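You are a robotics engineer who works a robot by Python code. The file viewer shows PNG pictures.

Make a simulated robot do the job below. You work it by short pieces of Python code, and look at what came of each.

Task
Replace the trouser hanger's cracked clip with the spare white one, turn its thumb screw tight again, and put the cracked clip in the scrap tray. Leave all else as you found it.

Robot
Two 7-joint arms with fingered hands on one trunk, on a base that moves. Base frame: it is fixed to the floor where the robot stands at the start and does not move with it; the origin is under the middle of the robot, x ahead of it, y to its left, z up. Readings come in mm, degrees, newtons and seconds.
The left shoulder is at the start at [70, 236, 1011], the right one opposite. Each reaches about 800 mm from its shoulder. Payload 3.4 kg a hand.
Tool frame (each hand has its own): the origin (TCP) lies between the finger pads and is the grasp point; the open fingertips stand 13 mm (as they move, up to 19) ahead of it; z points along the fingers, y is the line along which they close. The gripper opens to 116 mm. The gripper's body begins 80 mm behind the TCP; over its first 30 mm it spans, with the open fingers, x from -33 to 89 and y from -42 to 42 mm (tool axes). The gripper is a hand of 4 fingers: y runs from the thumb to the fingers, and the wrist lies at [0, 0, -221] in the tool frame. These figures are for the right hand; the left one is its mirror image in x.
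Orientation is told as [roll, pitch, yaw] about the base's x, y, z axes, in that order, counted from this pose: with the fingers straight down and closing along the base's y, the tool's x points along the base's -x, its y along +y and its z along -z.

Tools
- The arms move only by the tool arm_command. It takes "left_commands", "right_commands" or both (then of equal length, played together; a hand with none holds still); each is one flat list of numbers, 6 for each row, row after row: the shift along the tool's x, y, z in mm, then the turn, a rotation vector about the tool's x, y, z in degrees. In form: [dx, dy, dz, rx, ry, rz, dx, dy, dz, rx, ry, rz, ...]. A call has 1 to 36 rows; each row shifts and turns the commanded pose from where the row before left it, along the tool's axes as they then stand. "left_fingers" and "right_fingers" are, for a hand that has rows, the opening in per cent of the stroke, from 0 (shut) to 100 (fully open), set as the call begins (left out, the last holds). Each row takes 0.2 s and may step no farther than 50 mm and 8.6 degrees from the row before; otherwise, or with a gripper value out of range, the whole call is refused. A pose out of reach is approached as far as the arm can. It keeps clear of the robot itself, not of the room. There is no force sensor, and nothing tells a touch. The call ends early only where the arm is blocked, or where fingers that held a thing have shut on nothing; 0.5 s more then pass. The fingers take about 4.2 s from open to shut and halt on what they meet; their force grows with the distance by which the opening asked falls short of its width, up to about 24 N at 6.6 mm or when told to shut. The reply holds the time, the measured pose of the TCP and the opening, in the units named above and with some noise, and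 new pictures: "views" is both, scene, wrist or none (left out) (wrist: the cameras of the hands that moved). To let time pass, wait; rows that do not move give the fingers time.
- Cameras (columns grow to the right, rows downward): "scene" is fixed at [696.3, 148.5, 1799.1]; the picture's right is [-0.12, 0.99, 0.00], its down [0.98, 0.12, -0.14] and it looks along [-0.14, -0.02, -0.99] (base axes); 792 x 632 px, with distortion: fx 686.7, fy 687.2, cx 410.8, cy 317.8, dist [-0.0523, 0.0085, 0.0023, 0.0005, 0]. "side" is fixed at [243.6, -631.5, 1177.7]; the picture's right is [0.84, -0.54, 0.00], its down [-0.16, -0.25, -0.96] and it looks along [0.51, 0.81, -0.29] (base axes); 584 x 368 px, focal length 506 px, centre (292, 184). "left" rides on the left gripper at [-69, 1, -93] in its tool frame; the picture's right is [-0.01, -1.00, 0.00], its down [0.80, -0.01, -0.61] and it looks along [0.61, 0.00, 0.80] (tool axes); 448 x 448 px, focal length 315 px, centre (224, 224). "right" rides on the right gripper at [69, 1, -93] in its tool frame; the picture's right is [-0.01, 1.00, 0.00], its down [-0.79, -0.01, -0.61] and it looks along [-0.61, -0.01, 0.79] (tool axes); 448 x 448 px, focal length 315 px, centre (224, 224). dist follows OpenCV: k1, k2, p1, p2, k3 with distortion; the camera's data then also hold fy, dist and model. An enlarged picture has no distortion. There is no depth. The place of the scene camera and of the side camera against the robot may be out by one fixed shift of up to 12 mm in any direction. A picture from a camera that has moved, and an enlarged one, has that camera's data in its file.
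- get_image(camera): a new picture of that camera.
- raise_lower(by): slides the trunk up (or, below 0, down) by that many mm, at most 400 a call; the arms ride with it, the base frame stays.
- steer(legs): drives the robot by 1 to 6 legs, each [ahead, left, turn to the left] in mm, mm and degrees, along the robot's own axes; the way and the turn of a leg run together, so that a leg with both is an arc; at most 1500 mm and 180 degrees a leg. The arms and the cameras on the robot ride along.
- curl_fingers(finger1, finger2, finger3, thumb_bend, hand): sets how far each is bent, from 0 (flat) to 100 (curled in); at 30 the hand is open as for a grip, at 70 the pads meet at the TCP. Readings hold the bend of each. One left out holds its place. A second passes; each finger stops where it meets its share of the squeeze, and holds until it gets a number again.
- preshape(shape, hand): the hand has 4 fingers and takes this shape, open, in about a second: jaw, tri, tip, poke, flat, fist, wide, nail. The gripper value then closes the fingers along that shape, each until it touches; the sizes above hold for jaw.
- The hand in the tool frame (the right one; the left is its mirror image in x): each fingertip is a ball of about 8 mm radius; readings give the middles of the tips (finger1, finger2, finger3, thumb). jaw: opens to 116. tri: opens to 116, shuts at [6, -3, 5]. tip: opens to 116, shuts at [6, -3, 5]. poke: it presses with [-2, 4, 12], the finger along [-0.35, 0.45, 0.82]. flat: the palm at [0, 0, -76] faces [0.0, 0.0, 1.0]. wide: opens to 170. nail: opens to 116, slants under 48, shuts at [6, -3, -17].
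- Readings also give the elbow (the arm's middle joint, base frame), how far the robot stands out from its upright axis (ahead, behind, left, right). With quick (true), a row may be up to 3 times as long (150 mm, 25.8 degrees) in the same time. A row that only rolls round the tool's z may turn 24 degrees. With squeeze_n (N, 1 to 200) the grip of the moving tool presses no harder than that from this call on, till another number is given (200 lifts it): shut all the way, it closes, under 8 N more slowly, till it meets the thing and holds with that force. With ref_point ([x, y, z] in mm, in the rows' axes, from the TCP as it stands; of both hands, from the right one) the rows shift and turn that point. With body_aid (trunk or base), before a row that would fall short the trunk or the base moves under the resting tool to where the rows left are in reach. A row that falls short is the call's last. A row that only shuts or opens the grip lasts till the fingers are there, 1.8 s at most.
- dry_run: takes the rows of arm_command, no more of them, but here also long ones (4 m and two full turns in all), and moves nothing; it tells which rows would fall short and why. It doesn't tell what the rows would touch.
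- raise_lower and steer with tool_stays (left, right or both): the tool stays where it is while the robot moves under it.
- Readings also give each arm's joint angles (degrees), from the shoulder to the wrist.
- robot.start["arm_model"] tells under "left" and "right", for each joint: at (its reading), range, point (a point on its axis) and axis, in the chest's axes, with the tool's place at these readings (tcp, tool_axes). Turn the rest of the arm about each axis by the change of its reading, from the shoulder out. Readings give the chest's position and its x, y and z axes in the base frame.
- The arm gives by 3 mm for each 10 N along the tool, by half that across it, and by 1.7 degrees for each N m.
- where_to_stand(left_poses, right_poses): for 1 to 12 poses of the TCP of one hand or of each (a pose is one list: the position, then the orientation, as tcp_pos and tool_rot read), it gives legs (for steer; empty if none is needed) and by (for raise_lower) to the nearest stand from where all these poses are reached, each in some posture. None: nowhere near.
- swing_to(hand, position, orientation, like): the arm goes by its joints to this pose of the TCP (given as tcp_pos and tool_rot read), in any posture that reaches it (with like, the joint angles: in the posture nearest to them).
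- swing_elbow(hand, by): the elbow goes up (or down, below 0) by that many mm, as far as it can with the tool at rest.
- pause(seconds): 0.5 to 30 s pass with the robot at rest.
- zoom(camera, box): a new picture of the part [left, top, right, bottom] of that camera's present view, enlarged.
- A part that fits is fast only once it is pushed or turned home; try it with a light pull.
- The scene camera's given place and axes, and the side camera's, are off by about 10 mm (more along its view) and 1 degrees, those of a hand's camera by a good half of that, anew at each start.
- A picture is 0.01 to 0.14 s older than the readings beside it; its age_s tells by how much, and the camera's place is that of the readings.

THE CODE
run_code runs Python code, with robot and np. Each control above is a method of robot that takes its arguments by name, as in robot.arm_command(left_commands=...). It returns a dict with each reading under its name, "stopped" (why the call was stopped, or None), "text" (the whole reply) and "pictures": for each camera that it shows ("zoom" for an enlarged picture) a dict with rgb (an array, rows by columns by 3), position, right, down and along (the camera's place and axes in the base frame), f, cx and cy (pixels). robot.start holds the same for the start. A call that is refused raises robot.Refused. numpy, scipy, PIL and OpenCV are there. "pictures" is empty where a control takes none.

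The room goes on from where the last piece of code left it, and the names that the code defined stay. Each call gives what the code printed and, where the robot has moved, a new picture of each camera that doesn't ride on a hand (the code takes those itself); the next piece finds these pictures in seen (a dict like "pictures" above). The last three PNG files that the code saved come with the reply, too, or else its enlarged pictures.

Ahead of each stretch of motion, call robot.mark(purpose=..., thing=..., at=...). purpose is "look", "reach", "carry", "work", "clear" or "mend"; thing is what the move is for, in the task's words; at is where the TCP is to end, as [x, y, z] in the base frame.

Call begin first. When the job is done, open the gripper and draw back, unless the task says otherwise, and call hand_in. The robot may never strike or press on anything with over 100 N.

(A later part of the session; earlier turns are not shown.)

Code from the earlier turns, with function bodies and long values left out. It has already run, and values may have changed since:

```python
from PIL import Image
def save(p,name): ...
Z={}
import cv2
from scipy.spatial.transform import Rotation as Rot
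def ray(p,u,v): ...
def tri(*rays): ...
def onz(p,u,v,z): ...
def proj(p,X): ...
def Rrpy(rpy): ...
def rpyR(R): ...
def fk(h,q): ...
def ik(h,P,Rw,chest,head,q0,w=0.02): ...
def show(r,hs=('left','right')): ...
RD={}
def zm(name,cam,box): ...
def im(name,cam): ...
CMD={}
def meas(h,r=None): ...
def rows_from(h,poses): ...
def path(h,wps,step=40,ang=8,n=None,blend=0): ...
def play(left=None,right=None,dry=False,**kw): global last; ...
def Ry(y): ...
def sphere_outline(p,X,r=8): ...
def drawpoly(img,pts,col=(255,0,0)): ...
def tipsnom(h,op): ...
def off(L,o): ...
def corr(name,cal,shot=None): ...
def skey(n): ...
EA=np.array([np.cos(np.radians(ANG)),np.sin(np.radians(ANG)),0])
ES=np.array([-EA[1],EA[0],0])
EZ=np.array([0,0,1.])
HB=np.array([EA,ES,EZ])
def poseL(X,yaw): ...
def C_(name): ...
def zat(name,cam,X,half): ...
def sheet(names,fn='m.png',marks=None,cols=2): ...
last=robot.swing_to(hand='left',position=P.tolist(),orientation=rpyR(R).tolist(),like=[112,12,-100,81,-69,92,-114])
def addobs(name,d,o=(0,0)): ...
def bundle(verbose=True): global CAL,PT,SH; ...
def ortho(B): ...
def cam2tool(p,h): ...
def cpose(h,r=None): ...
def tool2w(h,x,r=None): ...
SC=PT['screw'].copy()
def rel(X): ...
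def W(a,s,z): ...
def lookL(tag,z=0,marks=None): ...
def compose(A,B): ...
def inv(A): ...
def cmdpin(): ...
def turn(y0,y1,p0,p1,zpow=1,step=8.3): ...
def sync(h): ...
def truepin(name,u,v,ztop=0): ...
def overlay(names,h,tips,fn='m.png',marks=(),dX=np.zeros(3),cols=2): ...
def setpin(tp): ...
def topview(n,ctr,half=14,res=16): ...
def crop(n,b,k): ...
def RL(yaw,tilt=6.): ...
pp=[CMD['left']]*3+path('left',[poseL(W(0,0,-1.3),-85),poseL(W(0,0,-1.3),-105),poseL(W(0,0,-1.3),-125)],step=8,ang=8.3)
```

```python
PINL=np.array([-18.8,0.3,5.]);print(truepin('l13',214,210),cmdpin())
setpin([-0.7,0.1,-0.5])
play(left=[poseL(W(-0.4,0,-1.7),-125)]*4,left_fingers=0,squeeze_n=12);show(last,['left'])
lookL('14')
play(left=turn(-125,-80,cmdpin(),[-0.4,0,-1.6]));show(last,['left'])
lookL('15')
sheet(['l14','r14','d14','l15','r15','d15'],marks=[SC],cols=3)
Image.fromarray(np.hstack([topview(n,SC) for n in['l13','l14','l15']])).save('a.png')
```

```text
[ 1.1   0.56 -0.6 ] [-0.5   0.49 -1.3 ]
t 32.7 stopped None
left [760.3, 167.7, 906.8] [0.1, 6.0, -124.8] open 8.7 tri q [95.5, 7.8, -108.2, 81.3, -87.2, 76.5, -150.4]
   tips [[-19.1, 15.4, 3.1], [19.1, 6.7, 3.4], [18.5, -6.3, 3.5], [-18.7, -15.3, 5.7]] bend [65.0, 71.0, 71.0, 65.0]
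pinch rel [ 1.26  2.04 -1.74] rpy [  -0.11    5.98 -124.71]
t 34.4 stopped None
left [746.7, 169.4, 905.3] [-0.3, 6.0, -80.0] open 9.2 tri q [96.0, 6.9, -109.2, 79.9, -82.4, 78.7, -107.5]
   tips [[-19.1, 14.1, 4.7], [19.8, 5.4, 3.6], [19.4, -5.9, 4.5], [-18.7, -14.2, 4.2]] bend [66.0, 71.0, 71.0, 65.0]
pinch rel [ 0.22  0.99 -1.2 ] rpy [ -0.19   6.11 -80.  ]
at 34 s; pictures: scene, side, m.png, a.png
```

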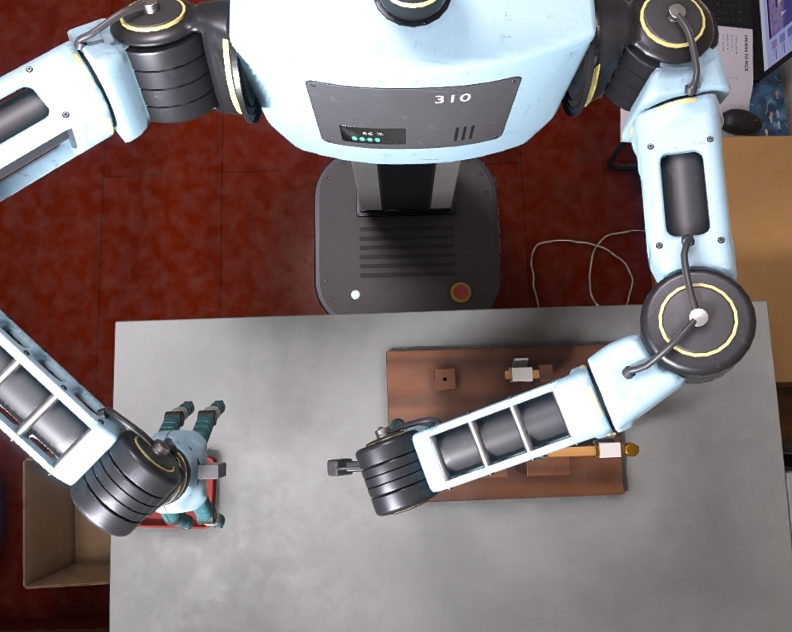

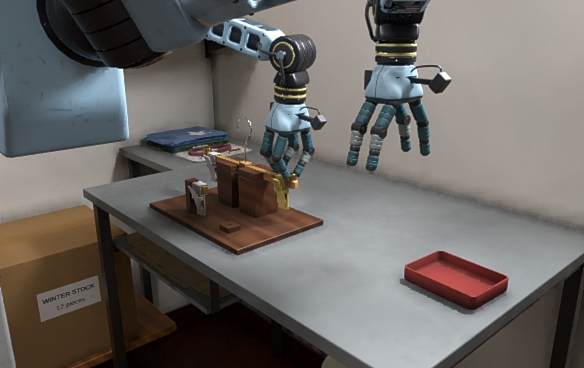

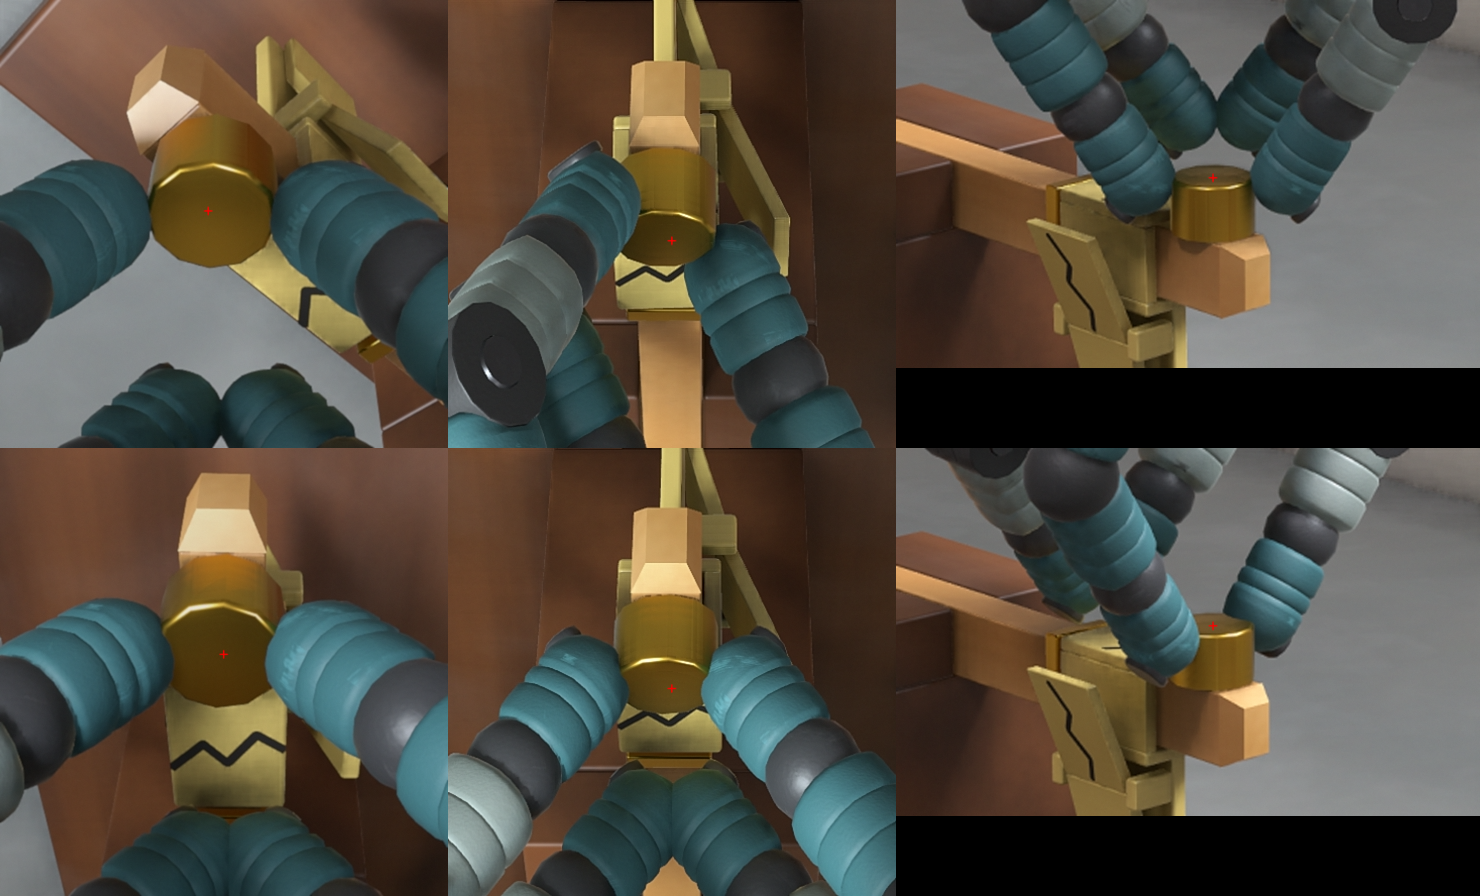

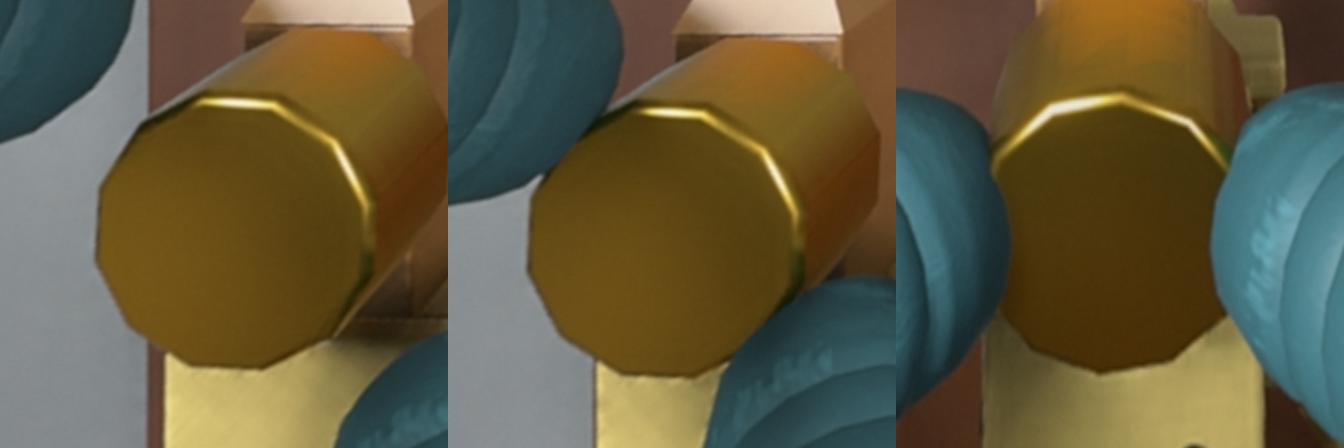

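```python
play(left=turn(-80,100,cmdpin(),[-0.4,0,-1.2],zpow=0.5));show(last,['left'])
lookL('16',marks=[SC])
Image.fromarray(np.hstack([topview(n,SC) for n in['l15','l16']])).save('a.png')
Image.fromarray(np.hstack([crop(n,[150,50,290,290],3) for n in['r13','r15','r16']])).save('b.png')
```

```text
t 39.2 stopped None
left [752.7, 131.7, 905.8] [0.0, 6.0, 99.9] open 9.4 tri q [102.7, 6.0, -117.5, 81.9, -70.2, 61.0, 69.5]
   tips [[-19.1, 14.1, 4.7], [19.8, 5.4, 3.6], [19.4, -5.9, 4.5], [-18.7, -14.2, 4.2]] bend [66.0, 71.0, 71.0, 65.0]
pinch rel [-0.15 -0.35 -2.01] rpy [ 0.06  6.1  99.87]
at 39 s; pictures: scene, side, m.png, a.png, b.png
```

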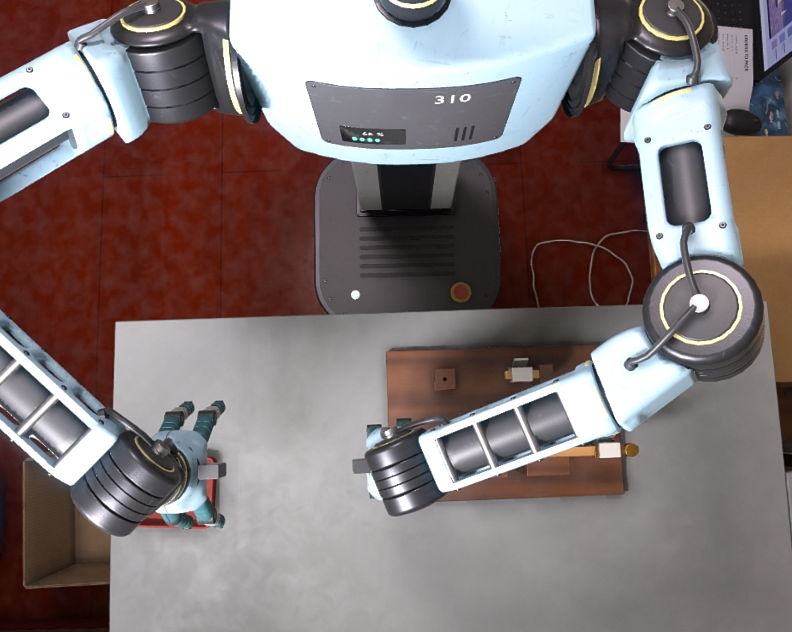

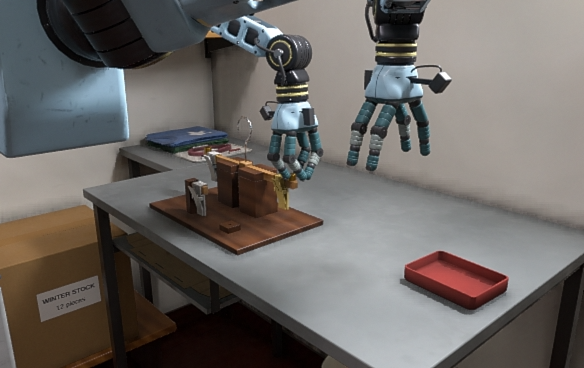

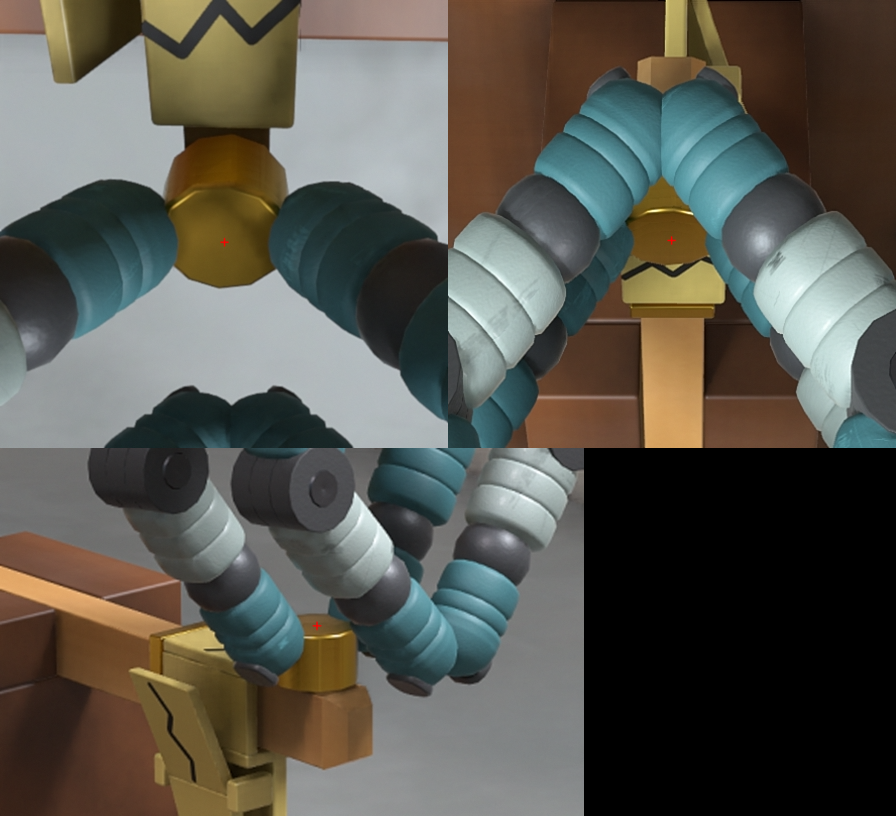

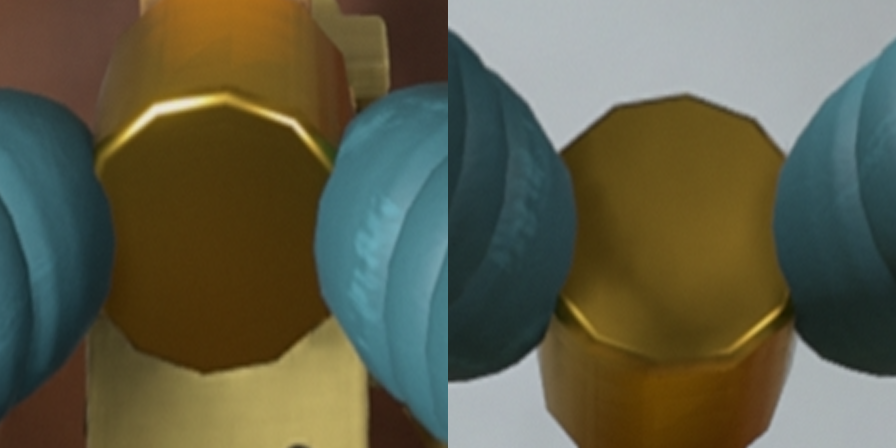

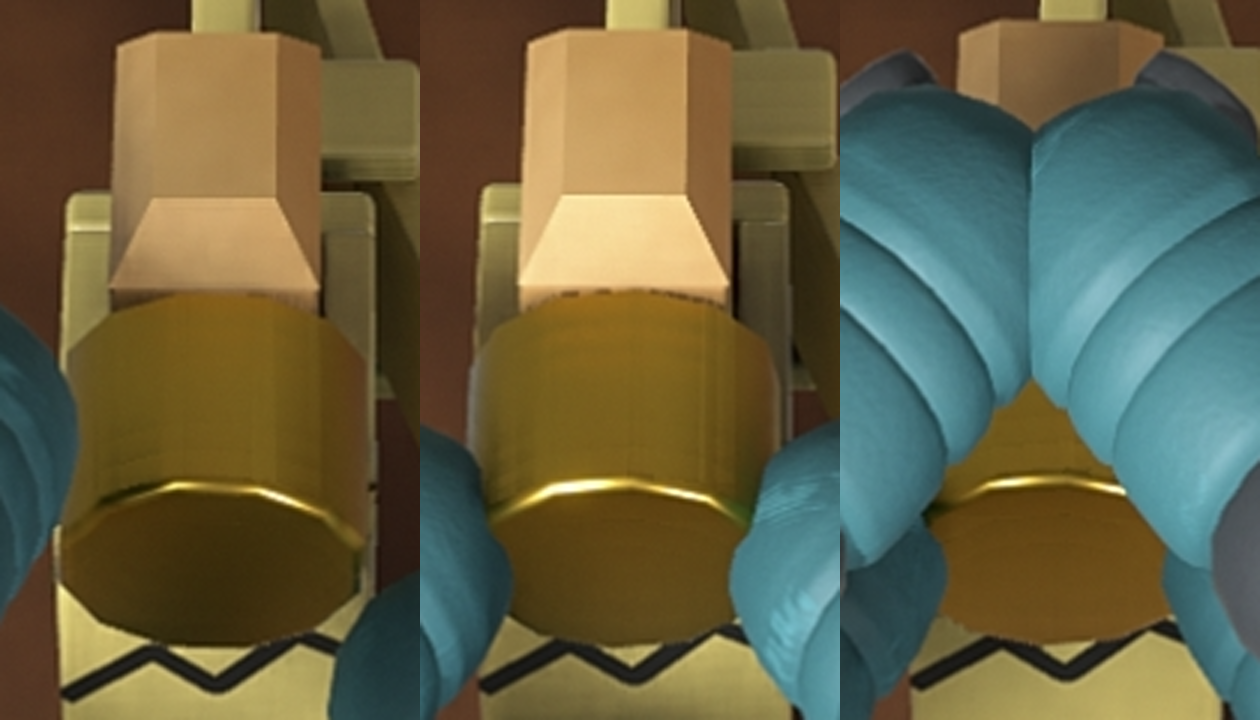

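```python
play(left=turn(100,195,cmdpin(),[-0.4,0,0.6],zpow=1.5));show(last,['left'])
lookL('17',marks=[SC,PT['tip_n']])
Image.fromarray(np.hstack([crop(n,[250,140,400,330],3) for n in['d13','d16','d17']])).save('a.png')
```

```text
t 42.1 stopped None
left [767.3, 156.8, 907.1] [0.3, 5.8, -164.8] open 8.9 tri q [111.6, 0.0, -128.8, 82.5, -65.4, 56.0, 165.9]
   tips [[-19.3, 11.6, 2.6], [19.8, 5.4, 3.6], [19.4, -5.9, 4.5], [-18.4, -13.5, 3.4]] bend [68.0, 71.0, 71.0, 66.0]
pinch rel [-0.92  0.29 -2.4 ] rpy [   0.28    5.82 -164.85]
at 42 s; pictures: scene, side, m.png, a.png
```

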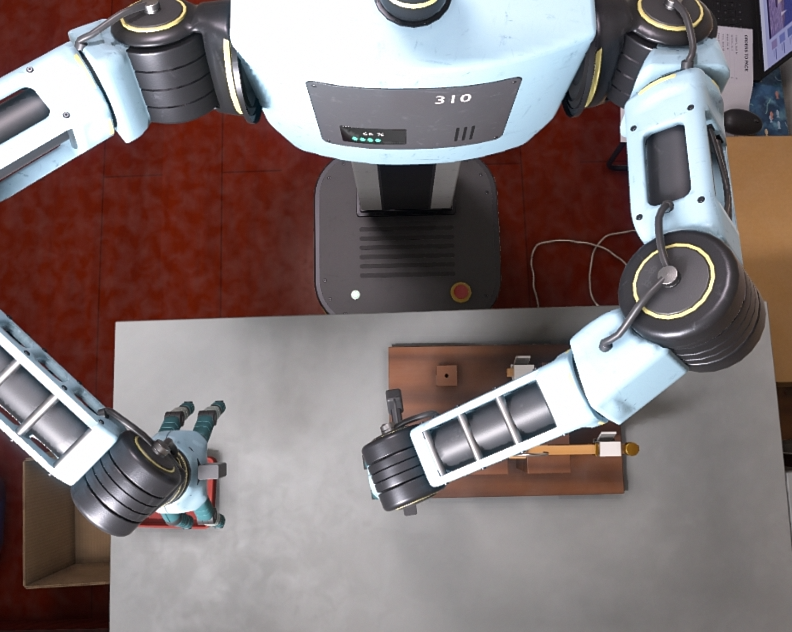

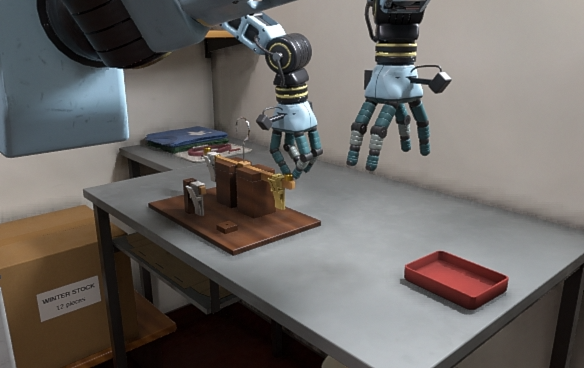

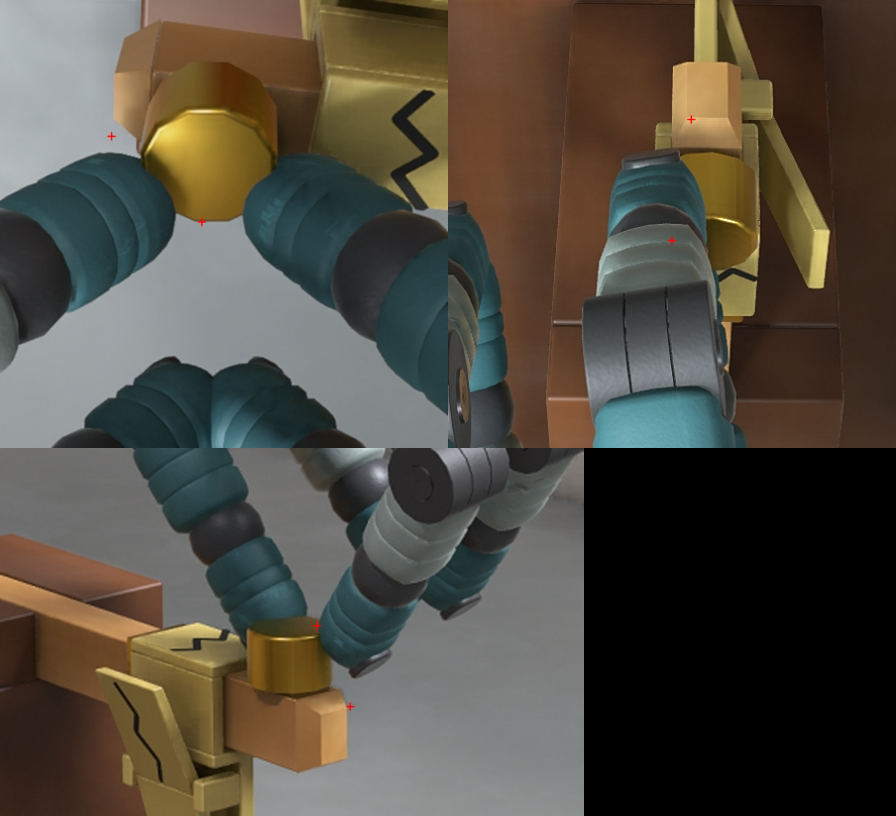

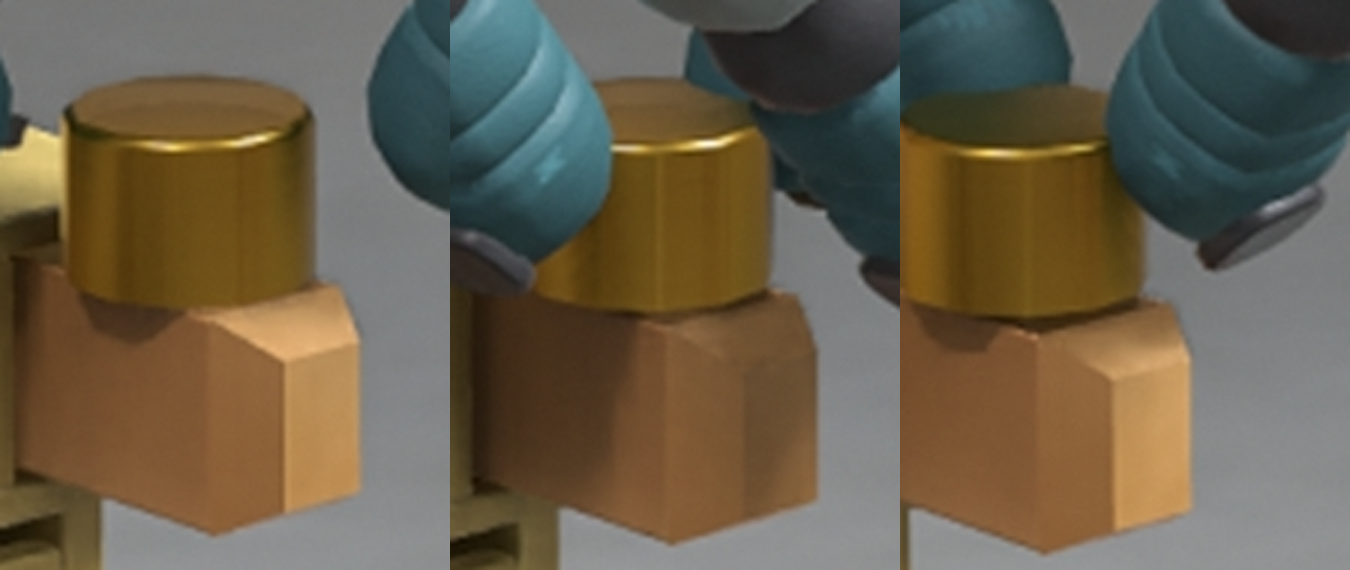

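```python
X,e=tri(ray(C_('d17'),290,180),ray(C_('l17'),212,166),ray(C_('r17'),260+4,243+5));print(rel(X),e)
SC0=SC.copy();n=rel(X)
c=cmdpin()
pp=[CMD['left']]*2+[poseL(W(c[0]-1,c[1],c[2]+1.5),195),poseL(W(c[0]-4,c[1]+.5,c[2]+4),193)]
robot.mark(purpose='mend',thing='thumb screw',at=poseL(W(n[0],n[1],1),-125)[0].tolist())
play(left=pp,left_fingers=22)
play(left=turn(193,-125,[n[0],n[1],5],[n[0],n[1],3],step=16),quick=True);show(last,['left'])
SC=np.array([X[0],X[1],SC0[2]])
lookL('18')
overlay(['l18','r18','d18'],'left',tipsnom('left',25),marks=[SC+EZ])
```

```text
[-7.57  0.69  0.41] [0.63, 1.49, 0.95]
t 48.6 stopped None
left [751.5, 165.5, 909.9] [0.0, 6.0, -124.8] open 26.3 tri q [95.7, 8.8, -107.3, 84.0, -87.8, 77.3, -148.8]
   tips [[-18.9, 20.8, 3.8], [18.7, 20.9, 3.7], [19.4, -21.9, 3.4], [-18.2, -20.8, 5.0]] bend [61.0, 61.0, 61.0, 61.0]
pinch rel [-1.26  0.45  2.88] rpy [   0.02    5.9  -124.78]
at 49 s; pictures: scene, side, m.png
```

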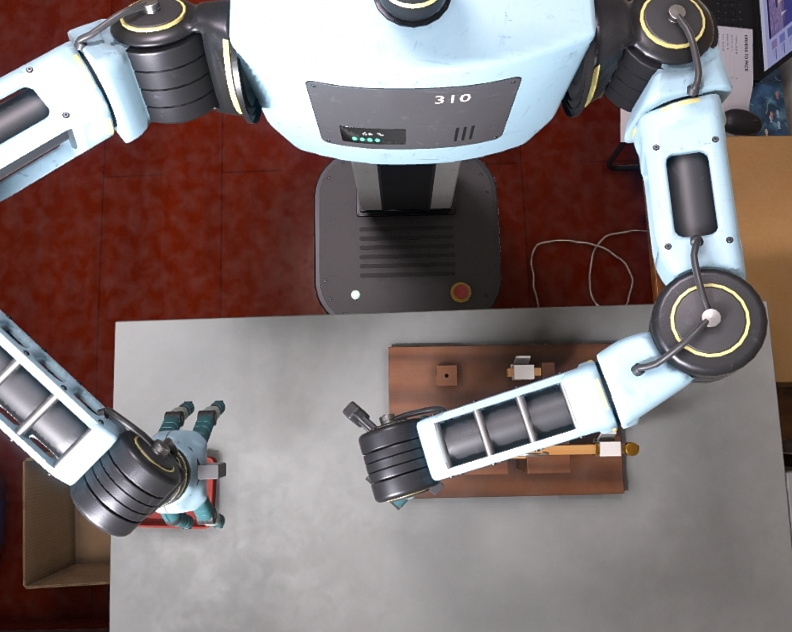

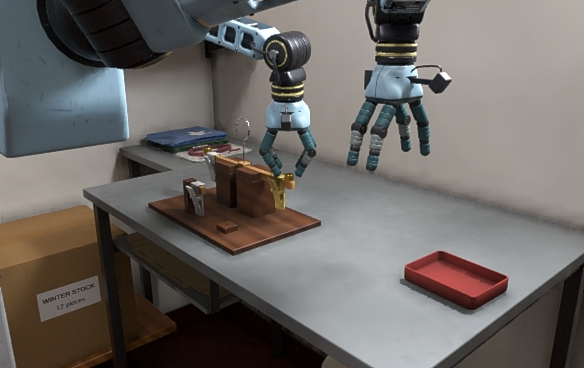

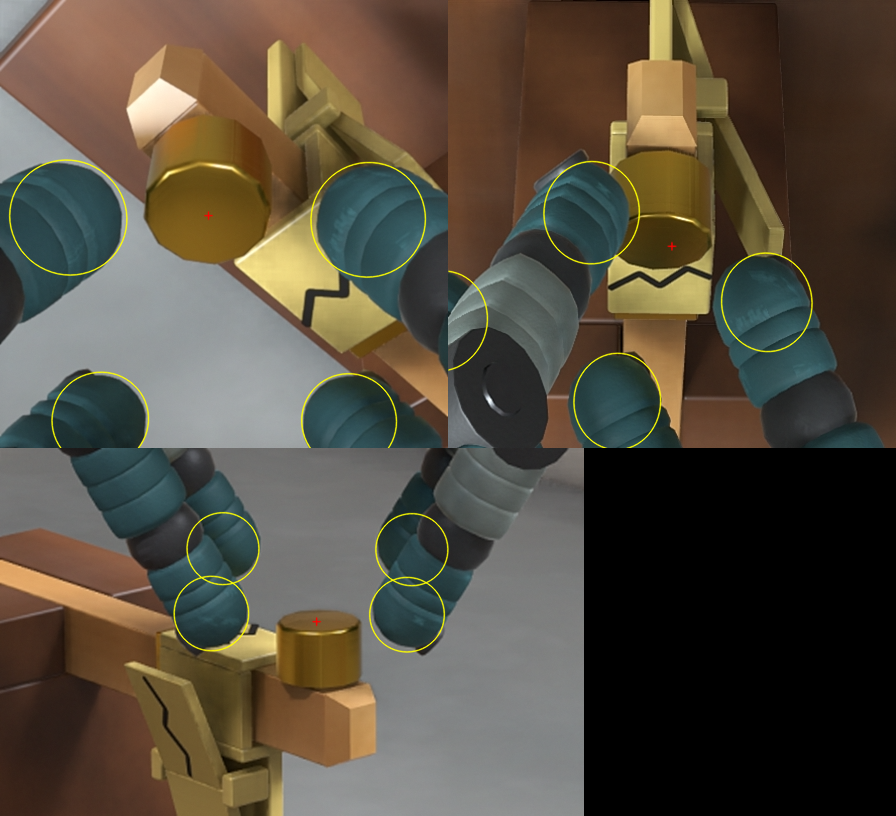

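```python
print(truepin('l18',208,214,1.0),cmdpin())
SC=W(0.6,0,0)
setpin([-1.3,0.9,2.5])
robot.mark(purpose='work',thing='thumb screw',at=poseL(W(0,0,1),100)[0].tolist())
play(left=[poseL(W(0,0,-0.3),-125)]*2)
play(left=[CMD['left']]*4,left_fingers=0,squeeze_n=10);show(last,['left'])
lookL('19')
play(left=turn(-125,-35,cmdpin(),[0,0,0.1]));show(last,['left'])
lookL('20')
sheet(['l19','r19','d19','l20','r20','d20'],marks=[SC+EZ],cols=3)
```

```text
[-1.11  0.7   2.88] [0. 0. 3.]
t 51.4 stopped None
left [753.2, 163.5, 906.3] [0.0, 6.0, -124.7] open 9.3 tri q [95.2, 8.4, -107.5, 83.1, -88.0, 77.0, -148.9]
   tips [[-18.9, 14.5, 5.1], [19.3, 6.0, 4.2], [19.3, -5.1, 2.9], [-17.9, -14.5, 3.1]] bend [66.0, 71.0, 72.0, 65.0]
pinch rel [ 0.37 -1.12 -1.1 ] rpy [  -0.11    5.92 -124.69]
t 54.1 stopped None
left [728.8, 160.3, 907.2] [0.2, 5.9, -34.7] open 8.8 tri q [95.5, 7.8, -108.0, 81.5, -79.2, 79.0, -62.1]
   tips [[-18.9, 14.5, 5.1], [19.3, 6.0, 4.2], [19.3, -5.1, 2.9], [-17.9, -14.5, 3.1]] bend [66.0, 71.0, 72.0, 65.0]
pinch rel [-0.14  0.66 -0.01] rpy [  0.12   6.01 -34.63]
at 54 s; pictures: scene, side, m.png
```

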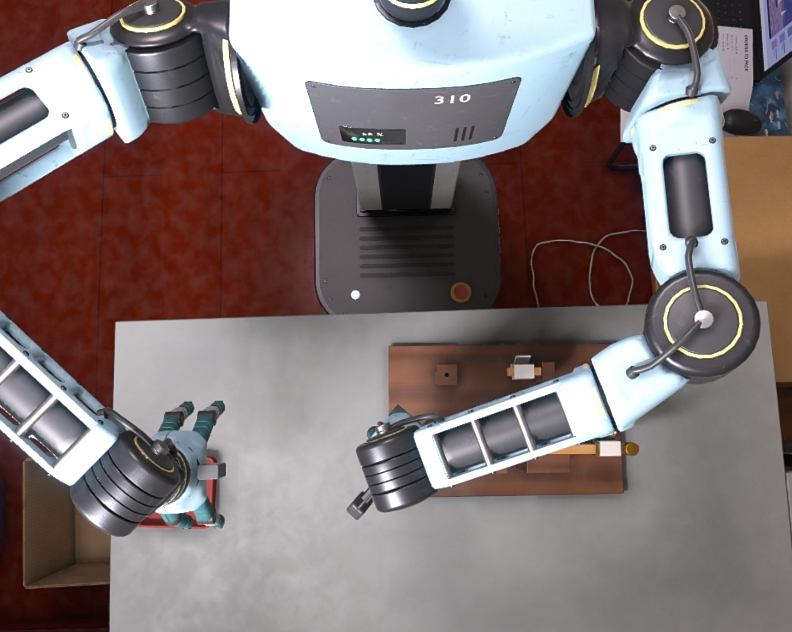

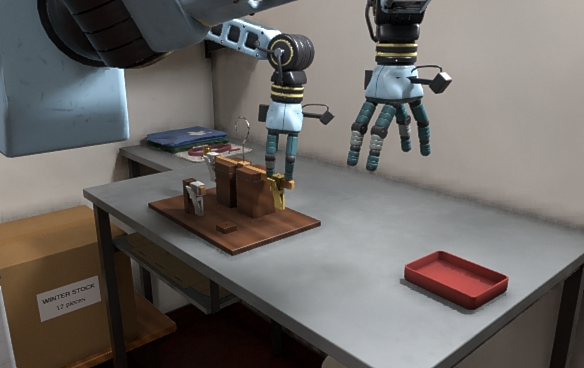

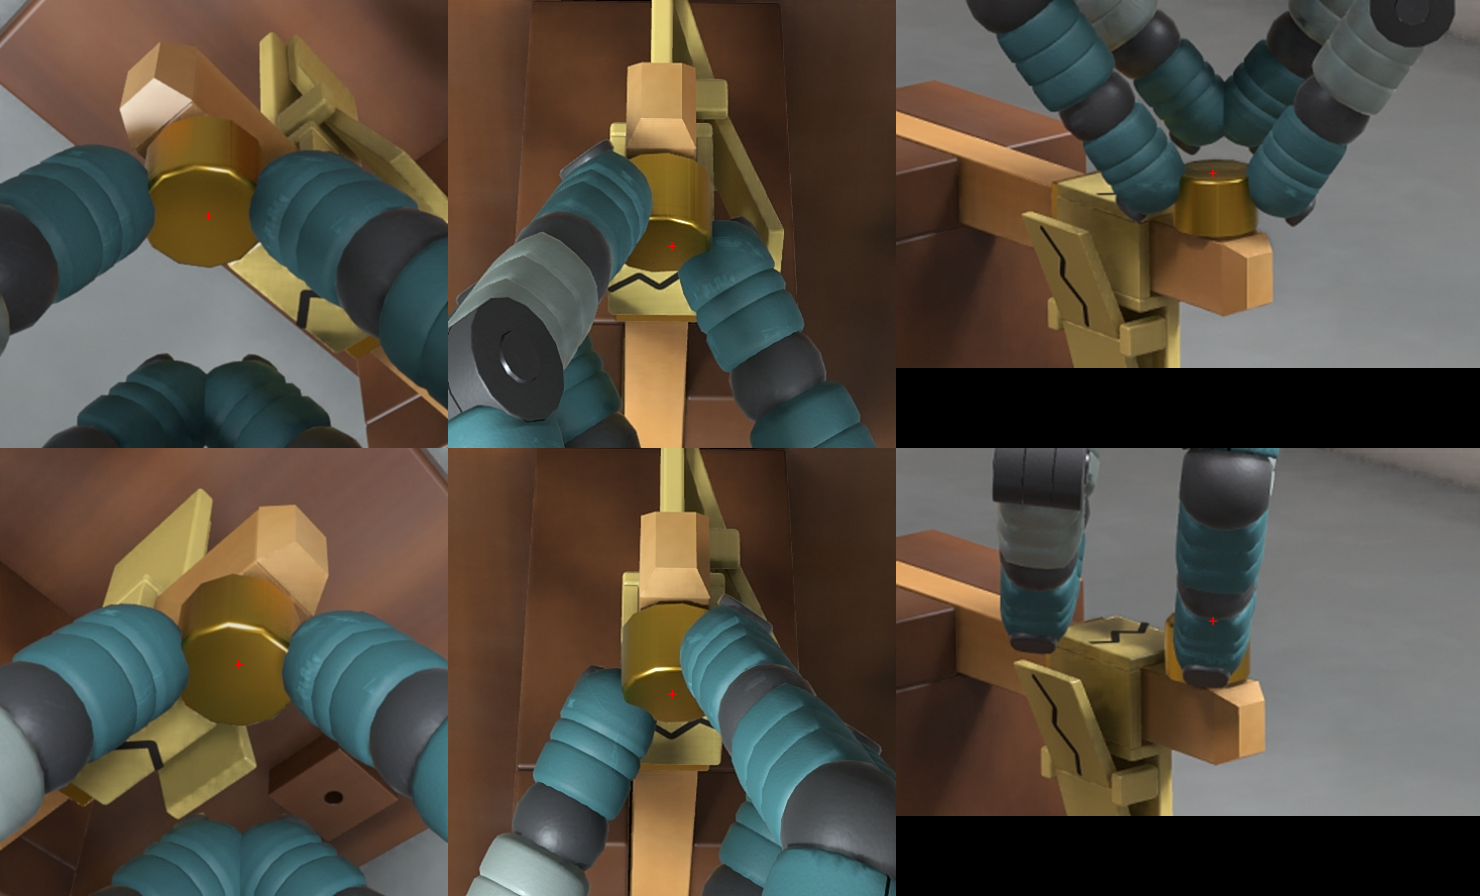

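```python
PINL=np.array([-17.4,0.3,5.]);c=cmdpin();print(c)
play(left=turn(-35,55,c,c+[0,0,0.6]));show(last,['left'])
lookL('21')
sheet(['l21','r21','d21'],marks=[SC+EZ],cols=3)
```

```text
[-1.    0.97  0.25]
t 56.8 stopped None
left [732.7, 138.2, 910.9] [-0.2, 6.1, 55.4] open 8.5 tri q [99.3, 8.8, -111.9, 83.5, -72.4, 68.0, 25.8]
   tips [[-18.9, 14.5, 5.1], [19.3, 6.0, 4.2], [19.3, -5.1, 2.9], [-17.9, -14.5, 3.1]] bend [66.0, 71.0, 72.0, 65.0]
pinch rel [-0.93  0.94  3.44] rpy [-0.22  6.1  55.39]
at 57 s; pictures: scene, side, m.png
```

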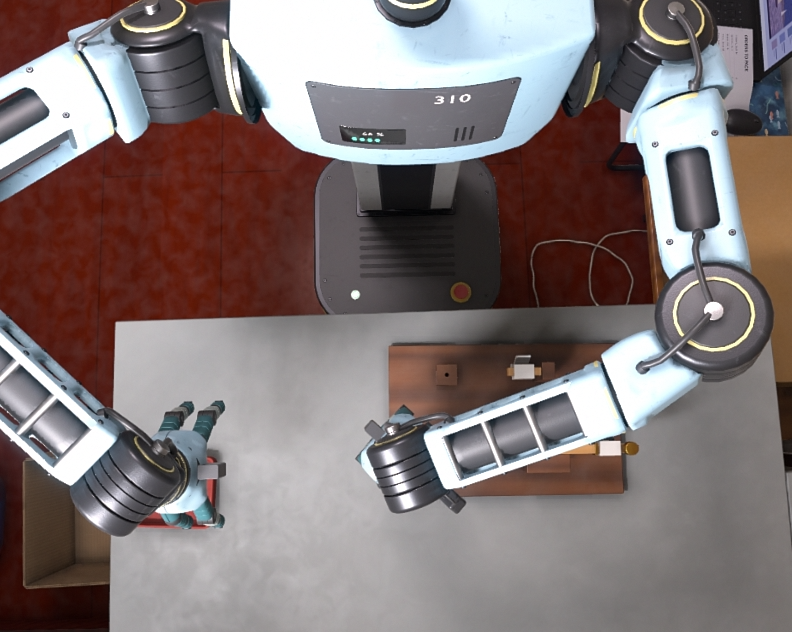

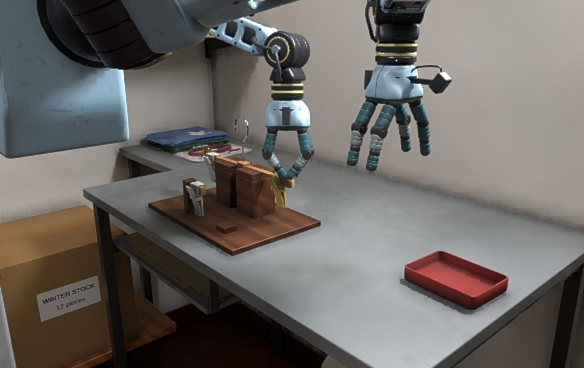

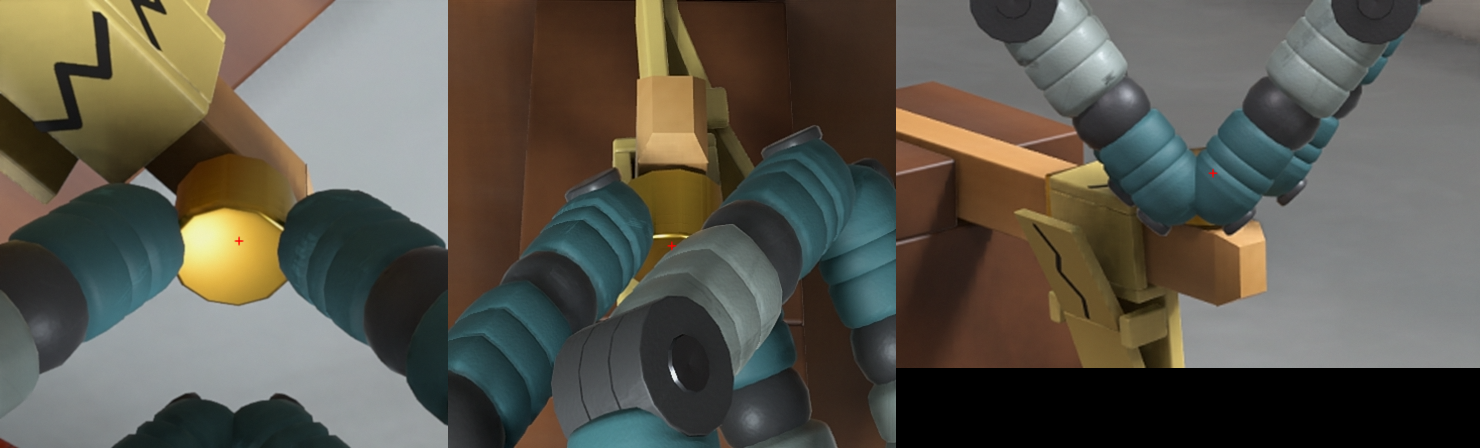

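```python
print(last['chest position'],last['trunk travel left (down, up)'])
c=cmdpin()
play(left=turn(55,135,c,c+[0,0,0.1]));show(last);print(last['chest position'],last['trunk travel left (down, up)'],cmdpin())
lookL('22')
sheet(['l22','r22','d22'],marks=[SC+EZ],cols=3)
```

```text
[284.5, 101.0, 1191.4] [-699.0, 241.0]
t 59.3 stopped None
left [753.3, 139.0, 908.5] [0.4, 6.1, 135.4] open 9.4 tri q [106.0, 6.0, -120.2, 85.5, -71.9, 58.1, 108.1]
   tips [[-18.9, 14.5, 5.1], [19.3, 6.0, 4.2], [19.3, -5.1, 2.9], [-19.2, -14.1, 4.4]] bend [66.0, 71.0, 72.0, 65.0]
right [781.7, -82.2, 984.0] [0.2, 0.0, 98.9] open 115.7 jaw q [119.5, 54.5, -123.1, 105.6, -76.0, 77.8, 44.4]
   tips [[18.6, 66.3, 4.9], [-18.8, 65.8, 5.1], [-19.2, -65.8, 4.9], [19.1, -65.9, 4.6]] bend [30.0, 30.0, 30.0, 30.0]
[284.5, 101.3, 1191.9] [-699.0, 241.0] [-1.    0.97  0.95]
pinch rel [-1.98  0.34  1.32] rpy [  0.36   6.09 135.27]
at 59 s; pictures: scene, side, m.png
```

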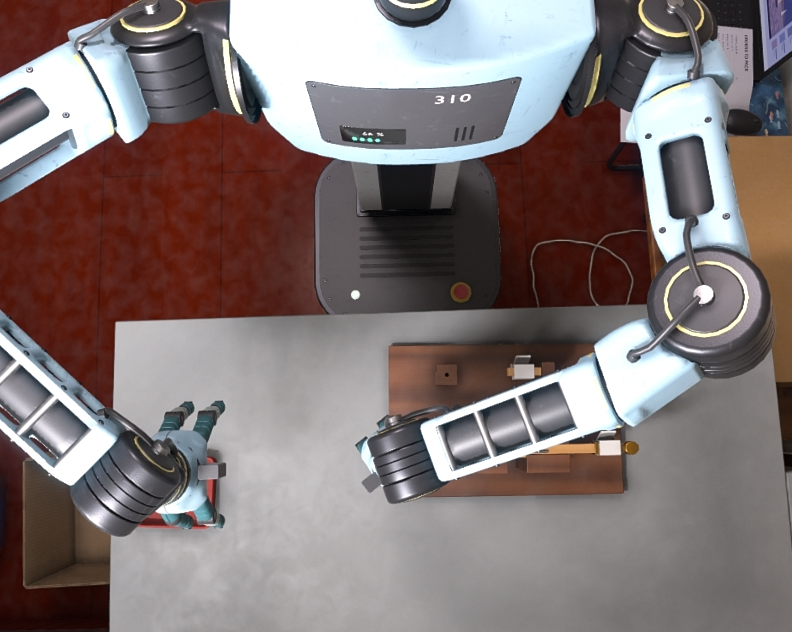

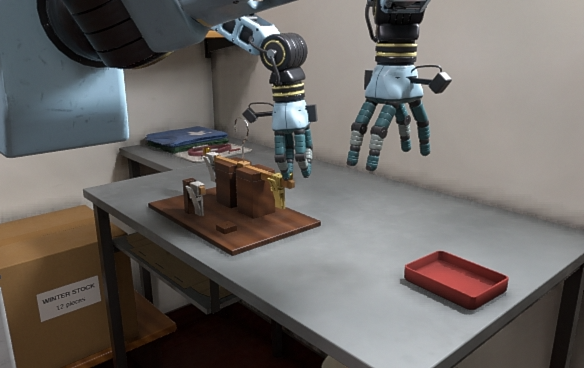

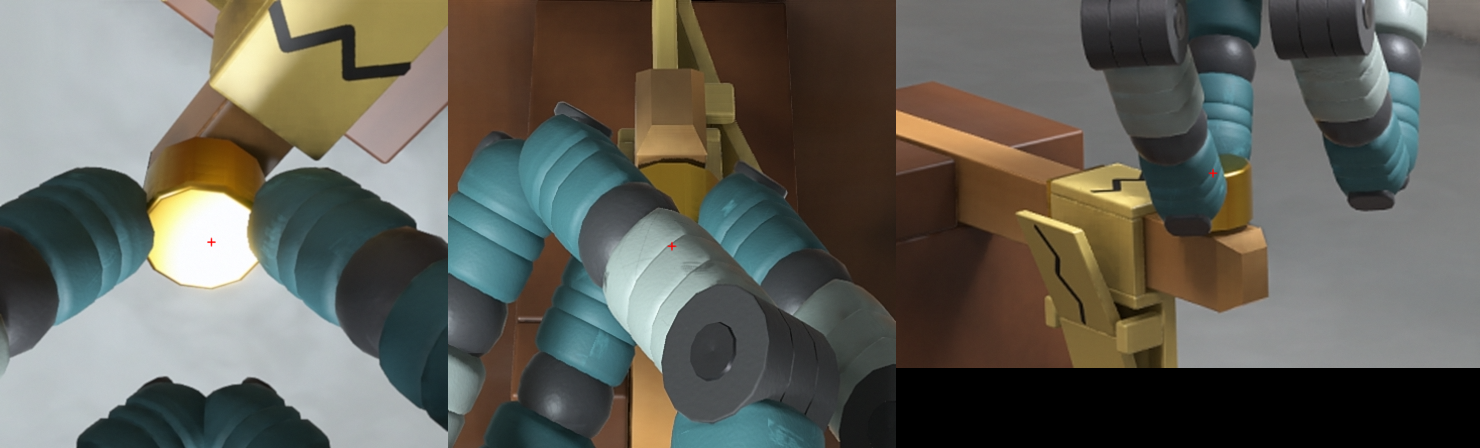

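```python
c=cmdpin()
pp=[CMD['left']]*3+turn(135,-125,c+[-.3,-.3,2.2],[-1.6,0.5,1.6],step=16)
play(left=pp,left_fingers=22,quick=True);show(last,['left'])
lookL('23')
overlay(['l23','r23','d23'],'left',tipsnom('left',26),marks=[SC+EZ*1.7])
```

```text
t 64.5 stopped None
left [750.0, 162.6, 909.8] [0.0, 5.8, -124.7] open 25.9 tri q [95.8, 8.4, -107.5, 84.0, -87.6, 77.1, -148.3]
   tips [[-19.1, 21.7, 4.7], [18.3, 20.2, 5.0], [18.3, -21.0, 3.8], [-18.9, -20.6, 4.1]] bend [61.0, 61.0, 61.0, 61.0]
pinch rel [-2.65 -0.22  2.13] rpy [  -0.21    5.91 -124.73]
at 65 s; pictures: scene, side, m.png
```

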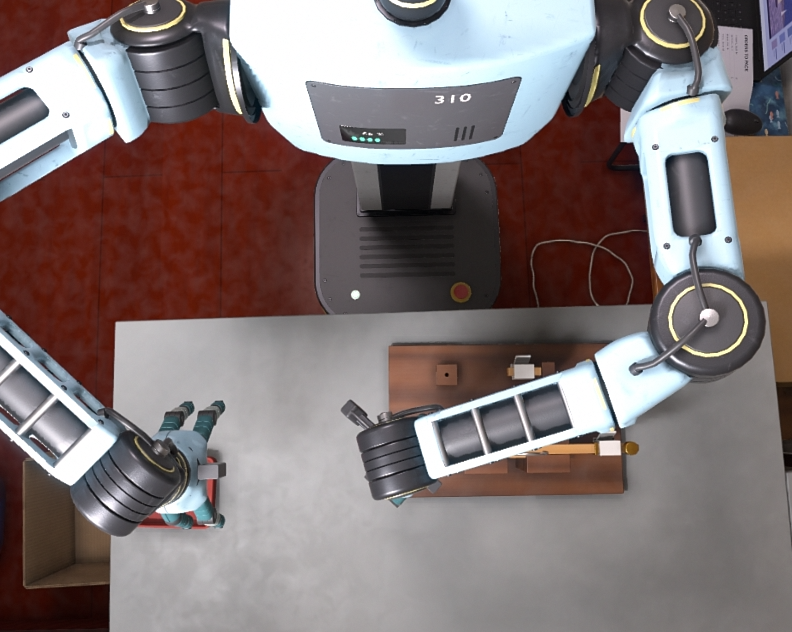

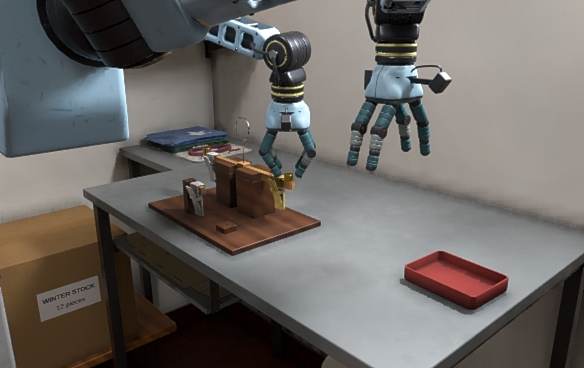

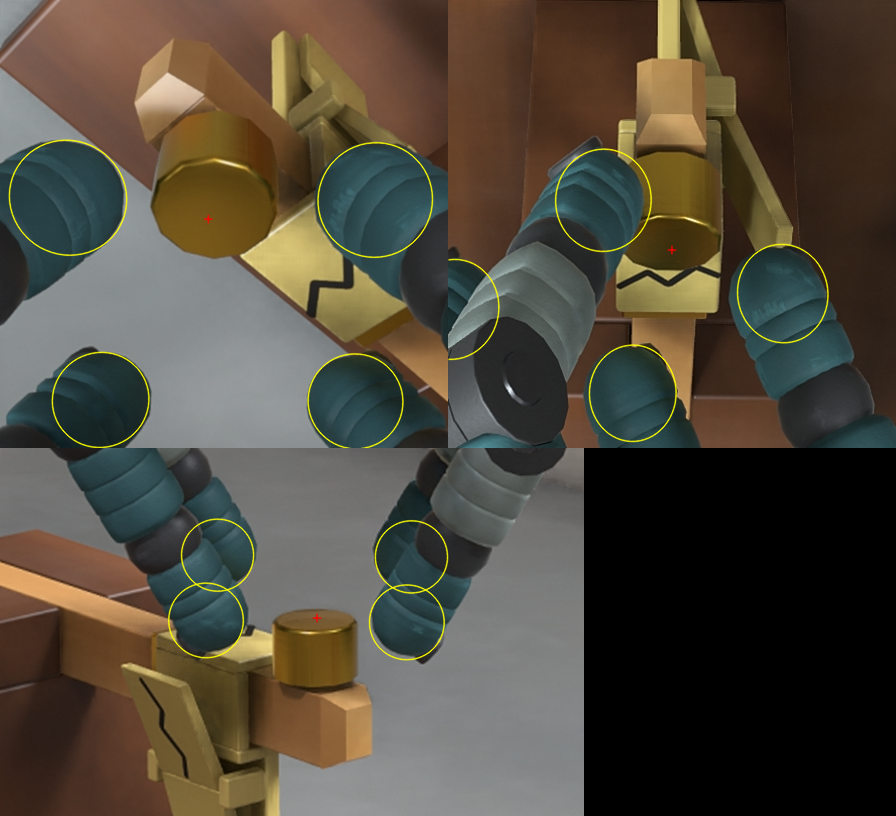

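```python
def screw_in_tool(tag,luv,duv,dtips=None):
    """screw top centre in the left tool frame; dtips = where the middle between the two tips is really seen in the side picture"""
    P,R=cpose('left',RD['l'+tag]);d=np.array(duv,float)
    if dtips is not None: d=d-np.array(dtips)+proj(C_('d'+tag),P+R@[-19,0,5])
    X,e=tri(ray(C_('l'+tag),*luv),ray(C_('d'+tag),*d));return R.T@(X-P),e
x,e=screw_in_tool('23',(214,208),(315,172),(308.5,172.5));print(x,e)
Xw,e=tri(ray(C_('r23'),671-448+7,243+6),ray(C_('d23'),315,172),ray(C_('l23'),214,208));print(rel(Xw),e)
SC=np.array([Xw[0],Xw[1],SC0[2]])
PINL=np.array([-18.8,0.2,5.])
R=CMD['left'][1];CMD['left']=(SC+EZ*1.7-R@x,R);print(cmdpin())
play(left=[poseL(W(0,0,-0.1),-125)]*1)
play(left=[CMD['left']]*4,left_fingers=0);show(last,['left'])
lookL('24')
play(left=turn(-125,-5,cmdpin(),[0,0,0.3]));show(last,['left'])
lookL('25')
sheet(['l24','r24','d24','l25','r25','d25'],marks=[SC+EZ*1.7],cols=3)
```

```text
[-17.29   1.24   5.57] [0.04, 0.04]
[-1.32 -0.6   1.59] [0.38, 0.19, 0.51]
[-1.83 -0.4   2.11]
t 67.4 stopped None
left [751.0, 164.5, 906.6] [0.0, 5.8, -124.5] open 9.3 tri q [95.5, 8.4, -107.7, 83.7, -87.8, 76.9, -148.3]
   tips [[-18.5, 14.5, 4.0], [18.6, 4.3, 3.7], [19.0, -7.4, 4.1], [-18.7, -13.9, 3.9]] bend [66.0, 72.0, 71.0, 65.0]
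pinch rel [-0.74  0.6  -0.48] rpy [  -0.14    5.85 -124.47]
t 70.9 stopped None
left [724.2, 151.0, 906.1] [-0.2, 6.0, -4.7] open 9.4 tri q [95.9, 7.9, -108.5, 81.5, -76.2, 76.6, -33.0]
   tips [[-18.5, 14.5, 4.0], [18.6, 4.3, 3.7], [19.0, -7.4, 4.1], [-19.0, -12.9, 3.9]] bend [65.0, 72.0, 71.0, 65.0]
pinch rel [ 0.83 -0.69 -1.89] rpy [-0.02  5.93 -4.58]
at 71 s; pictures: scene, side, m.png
```

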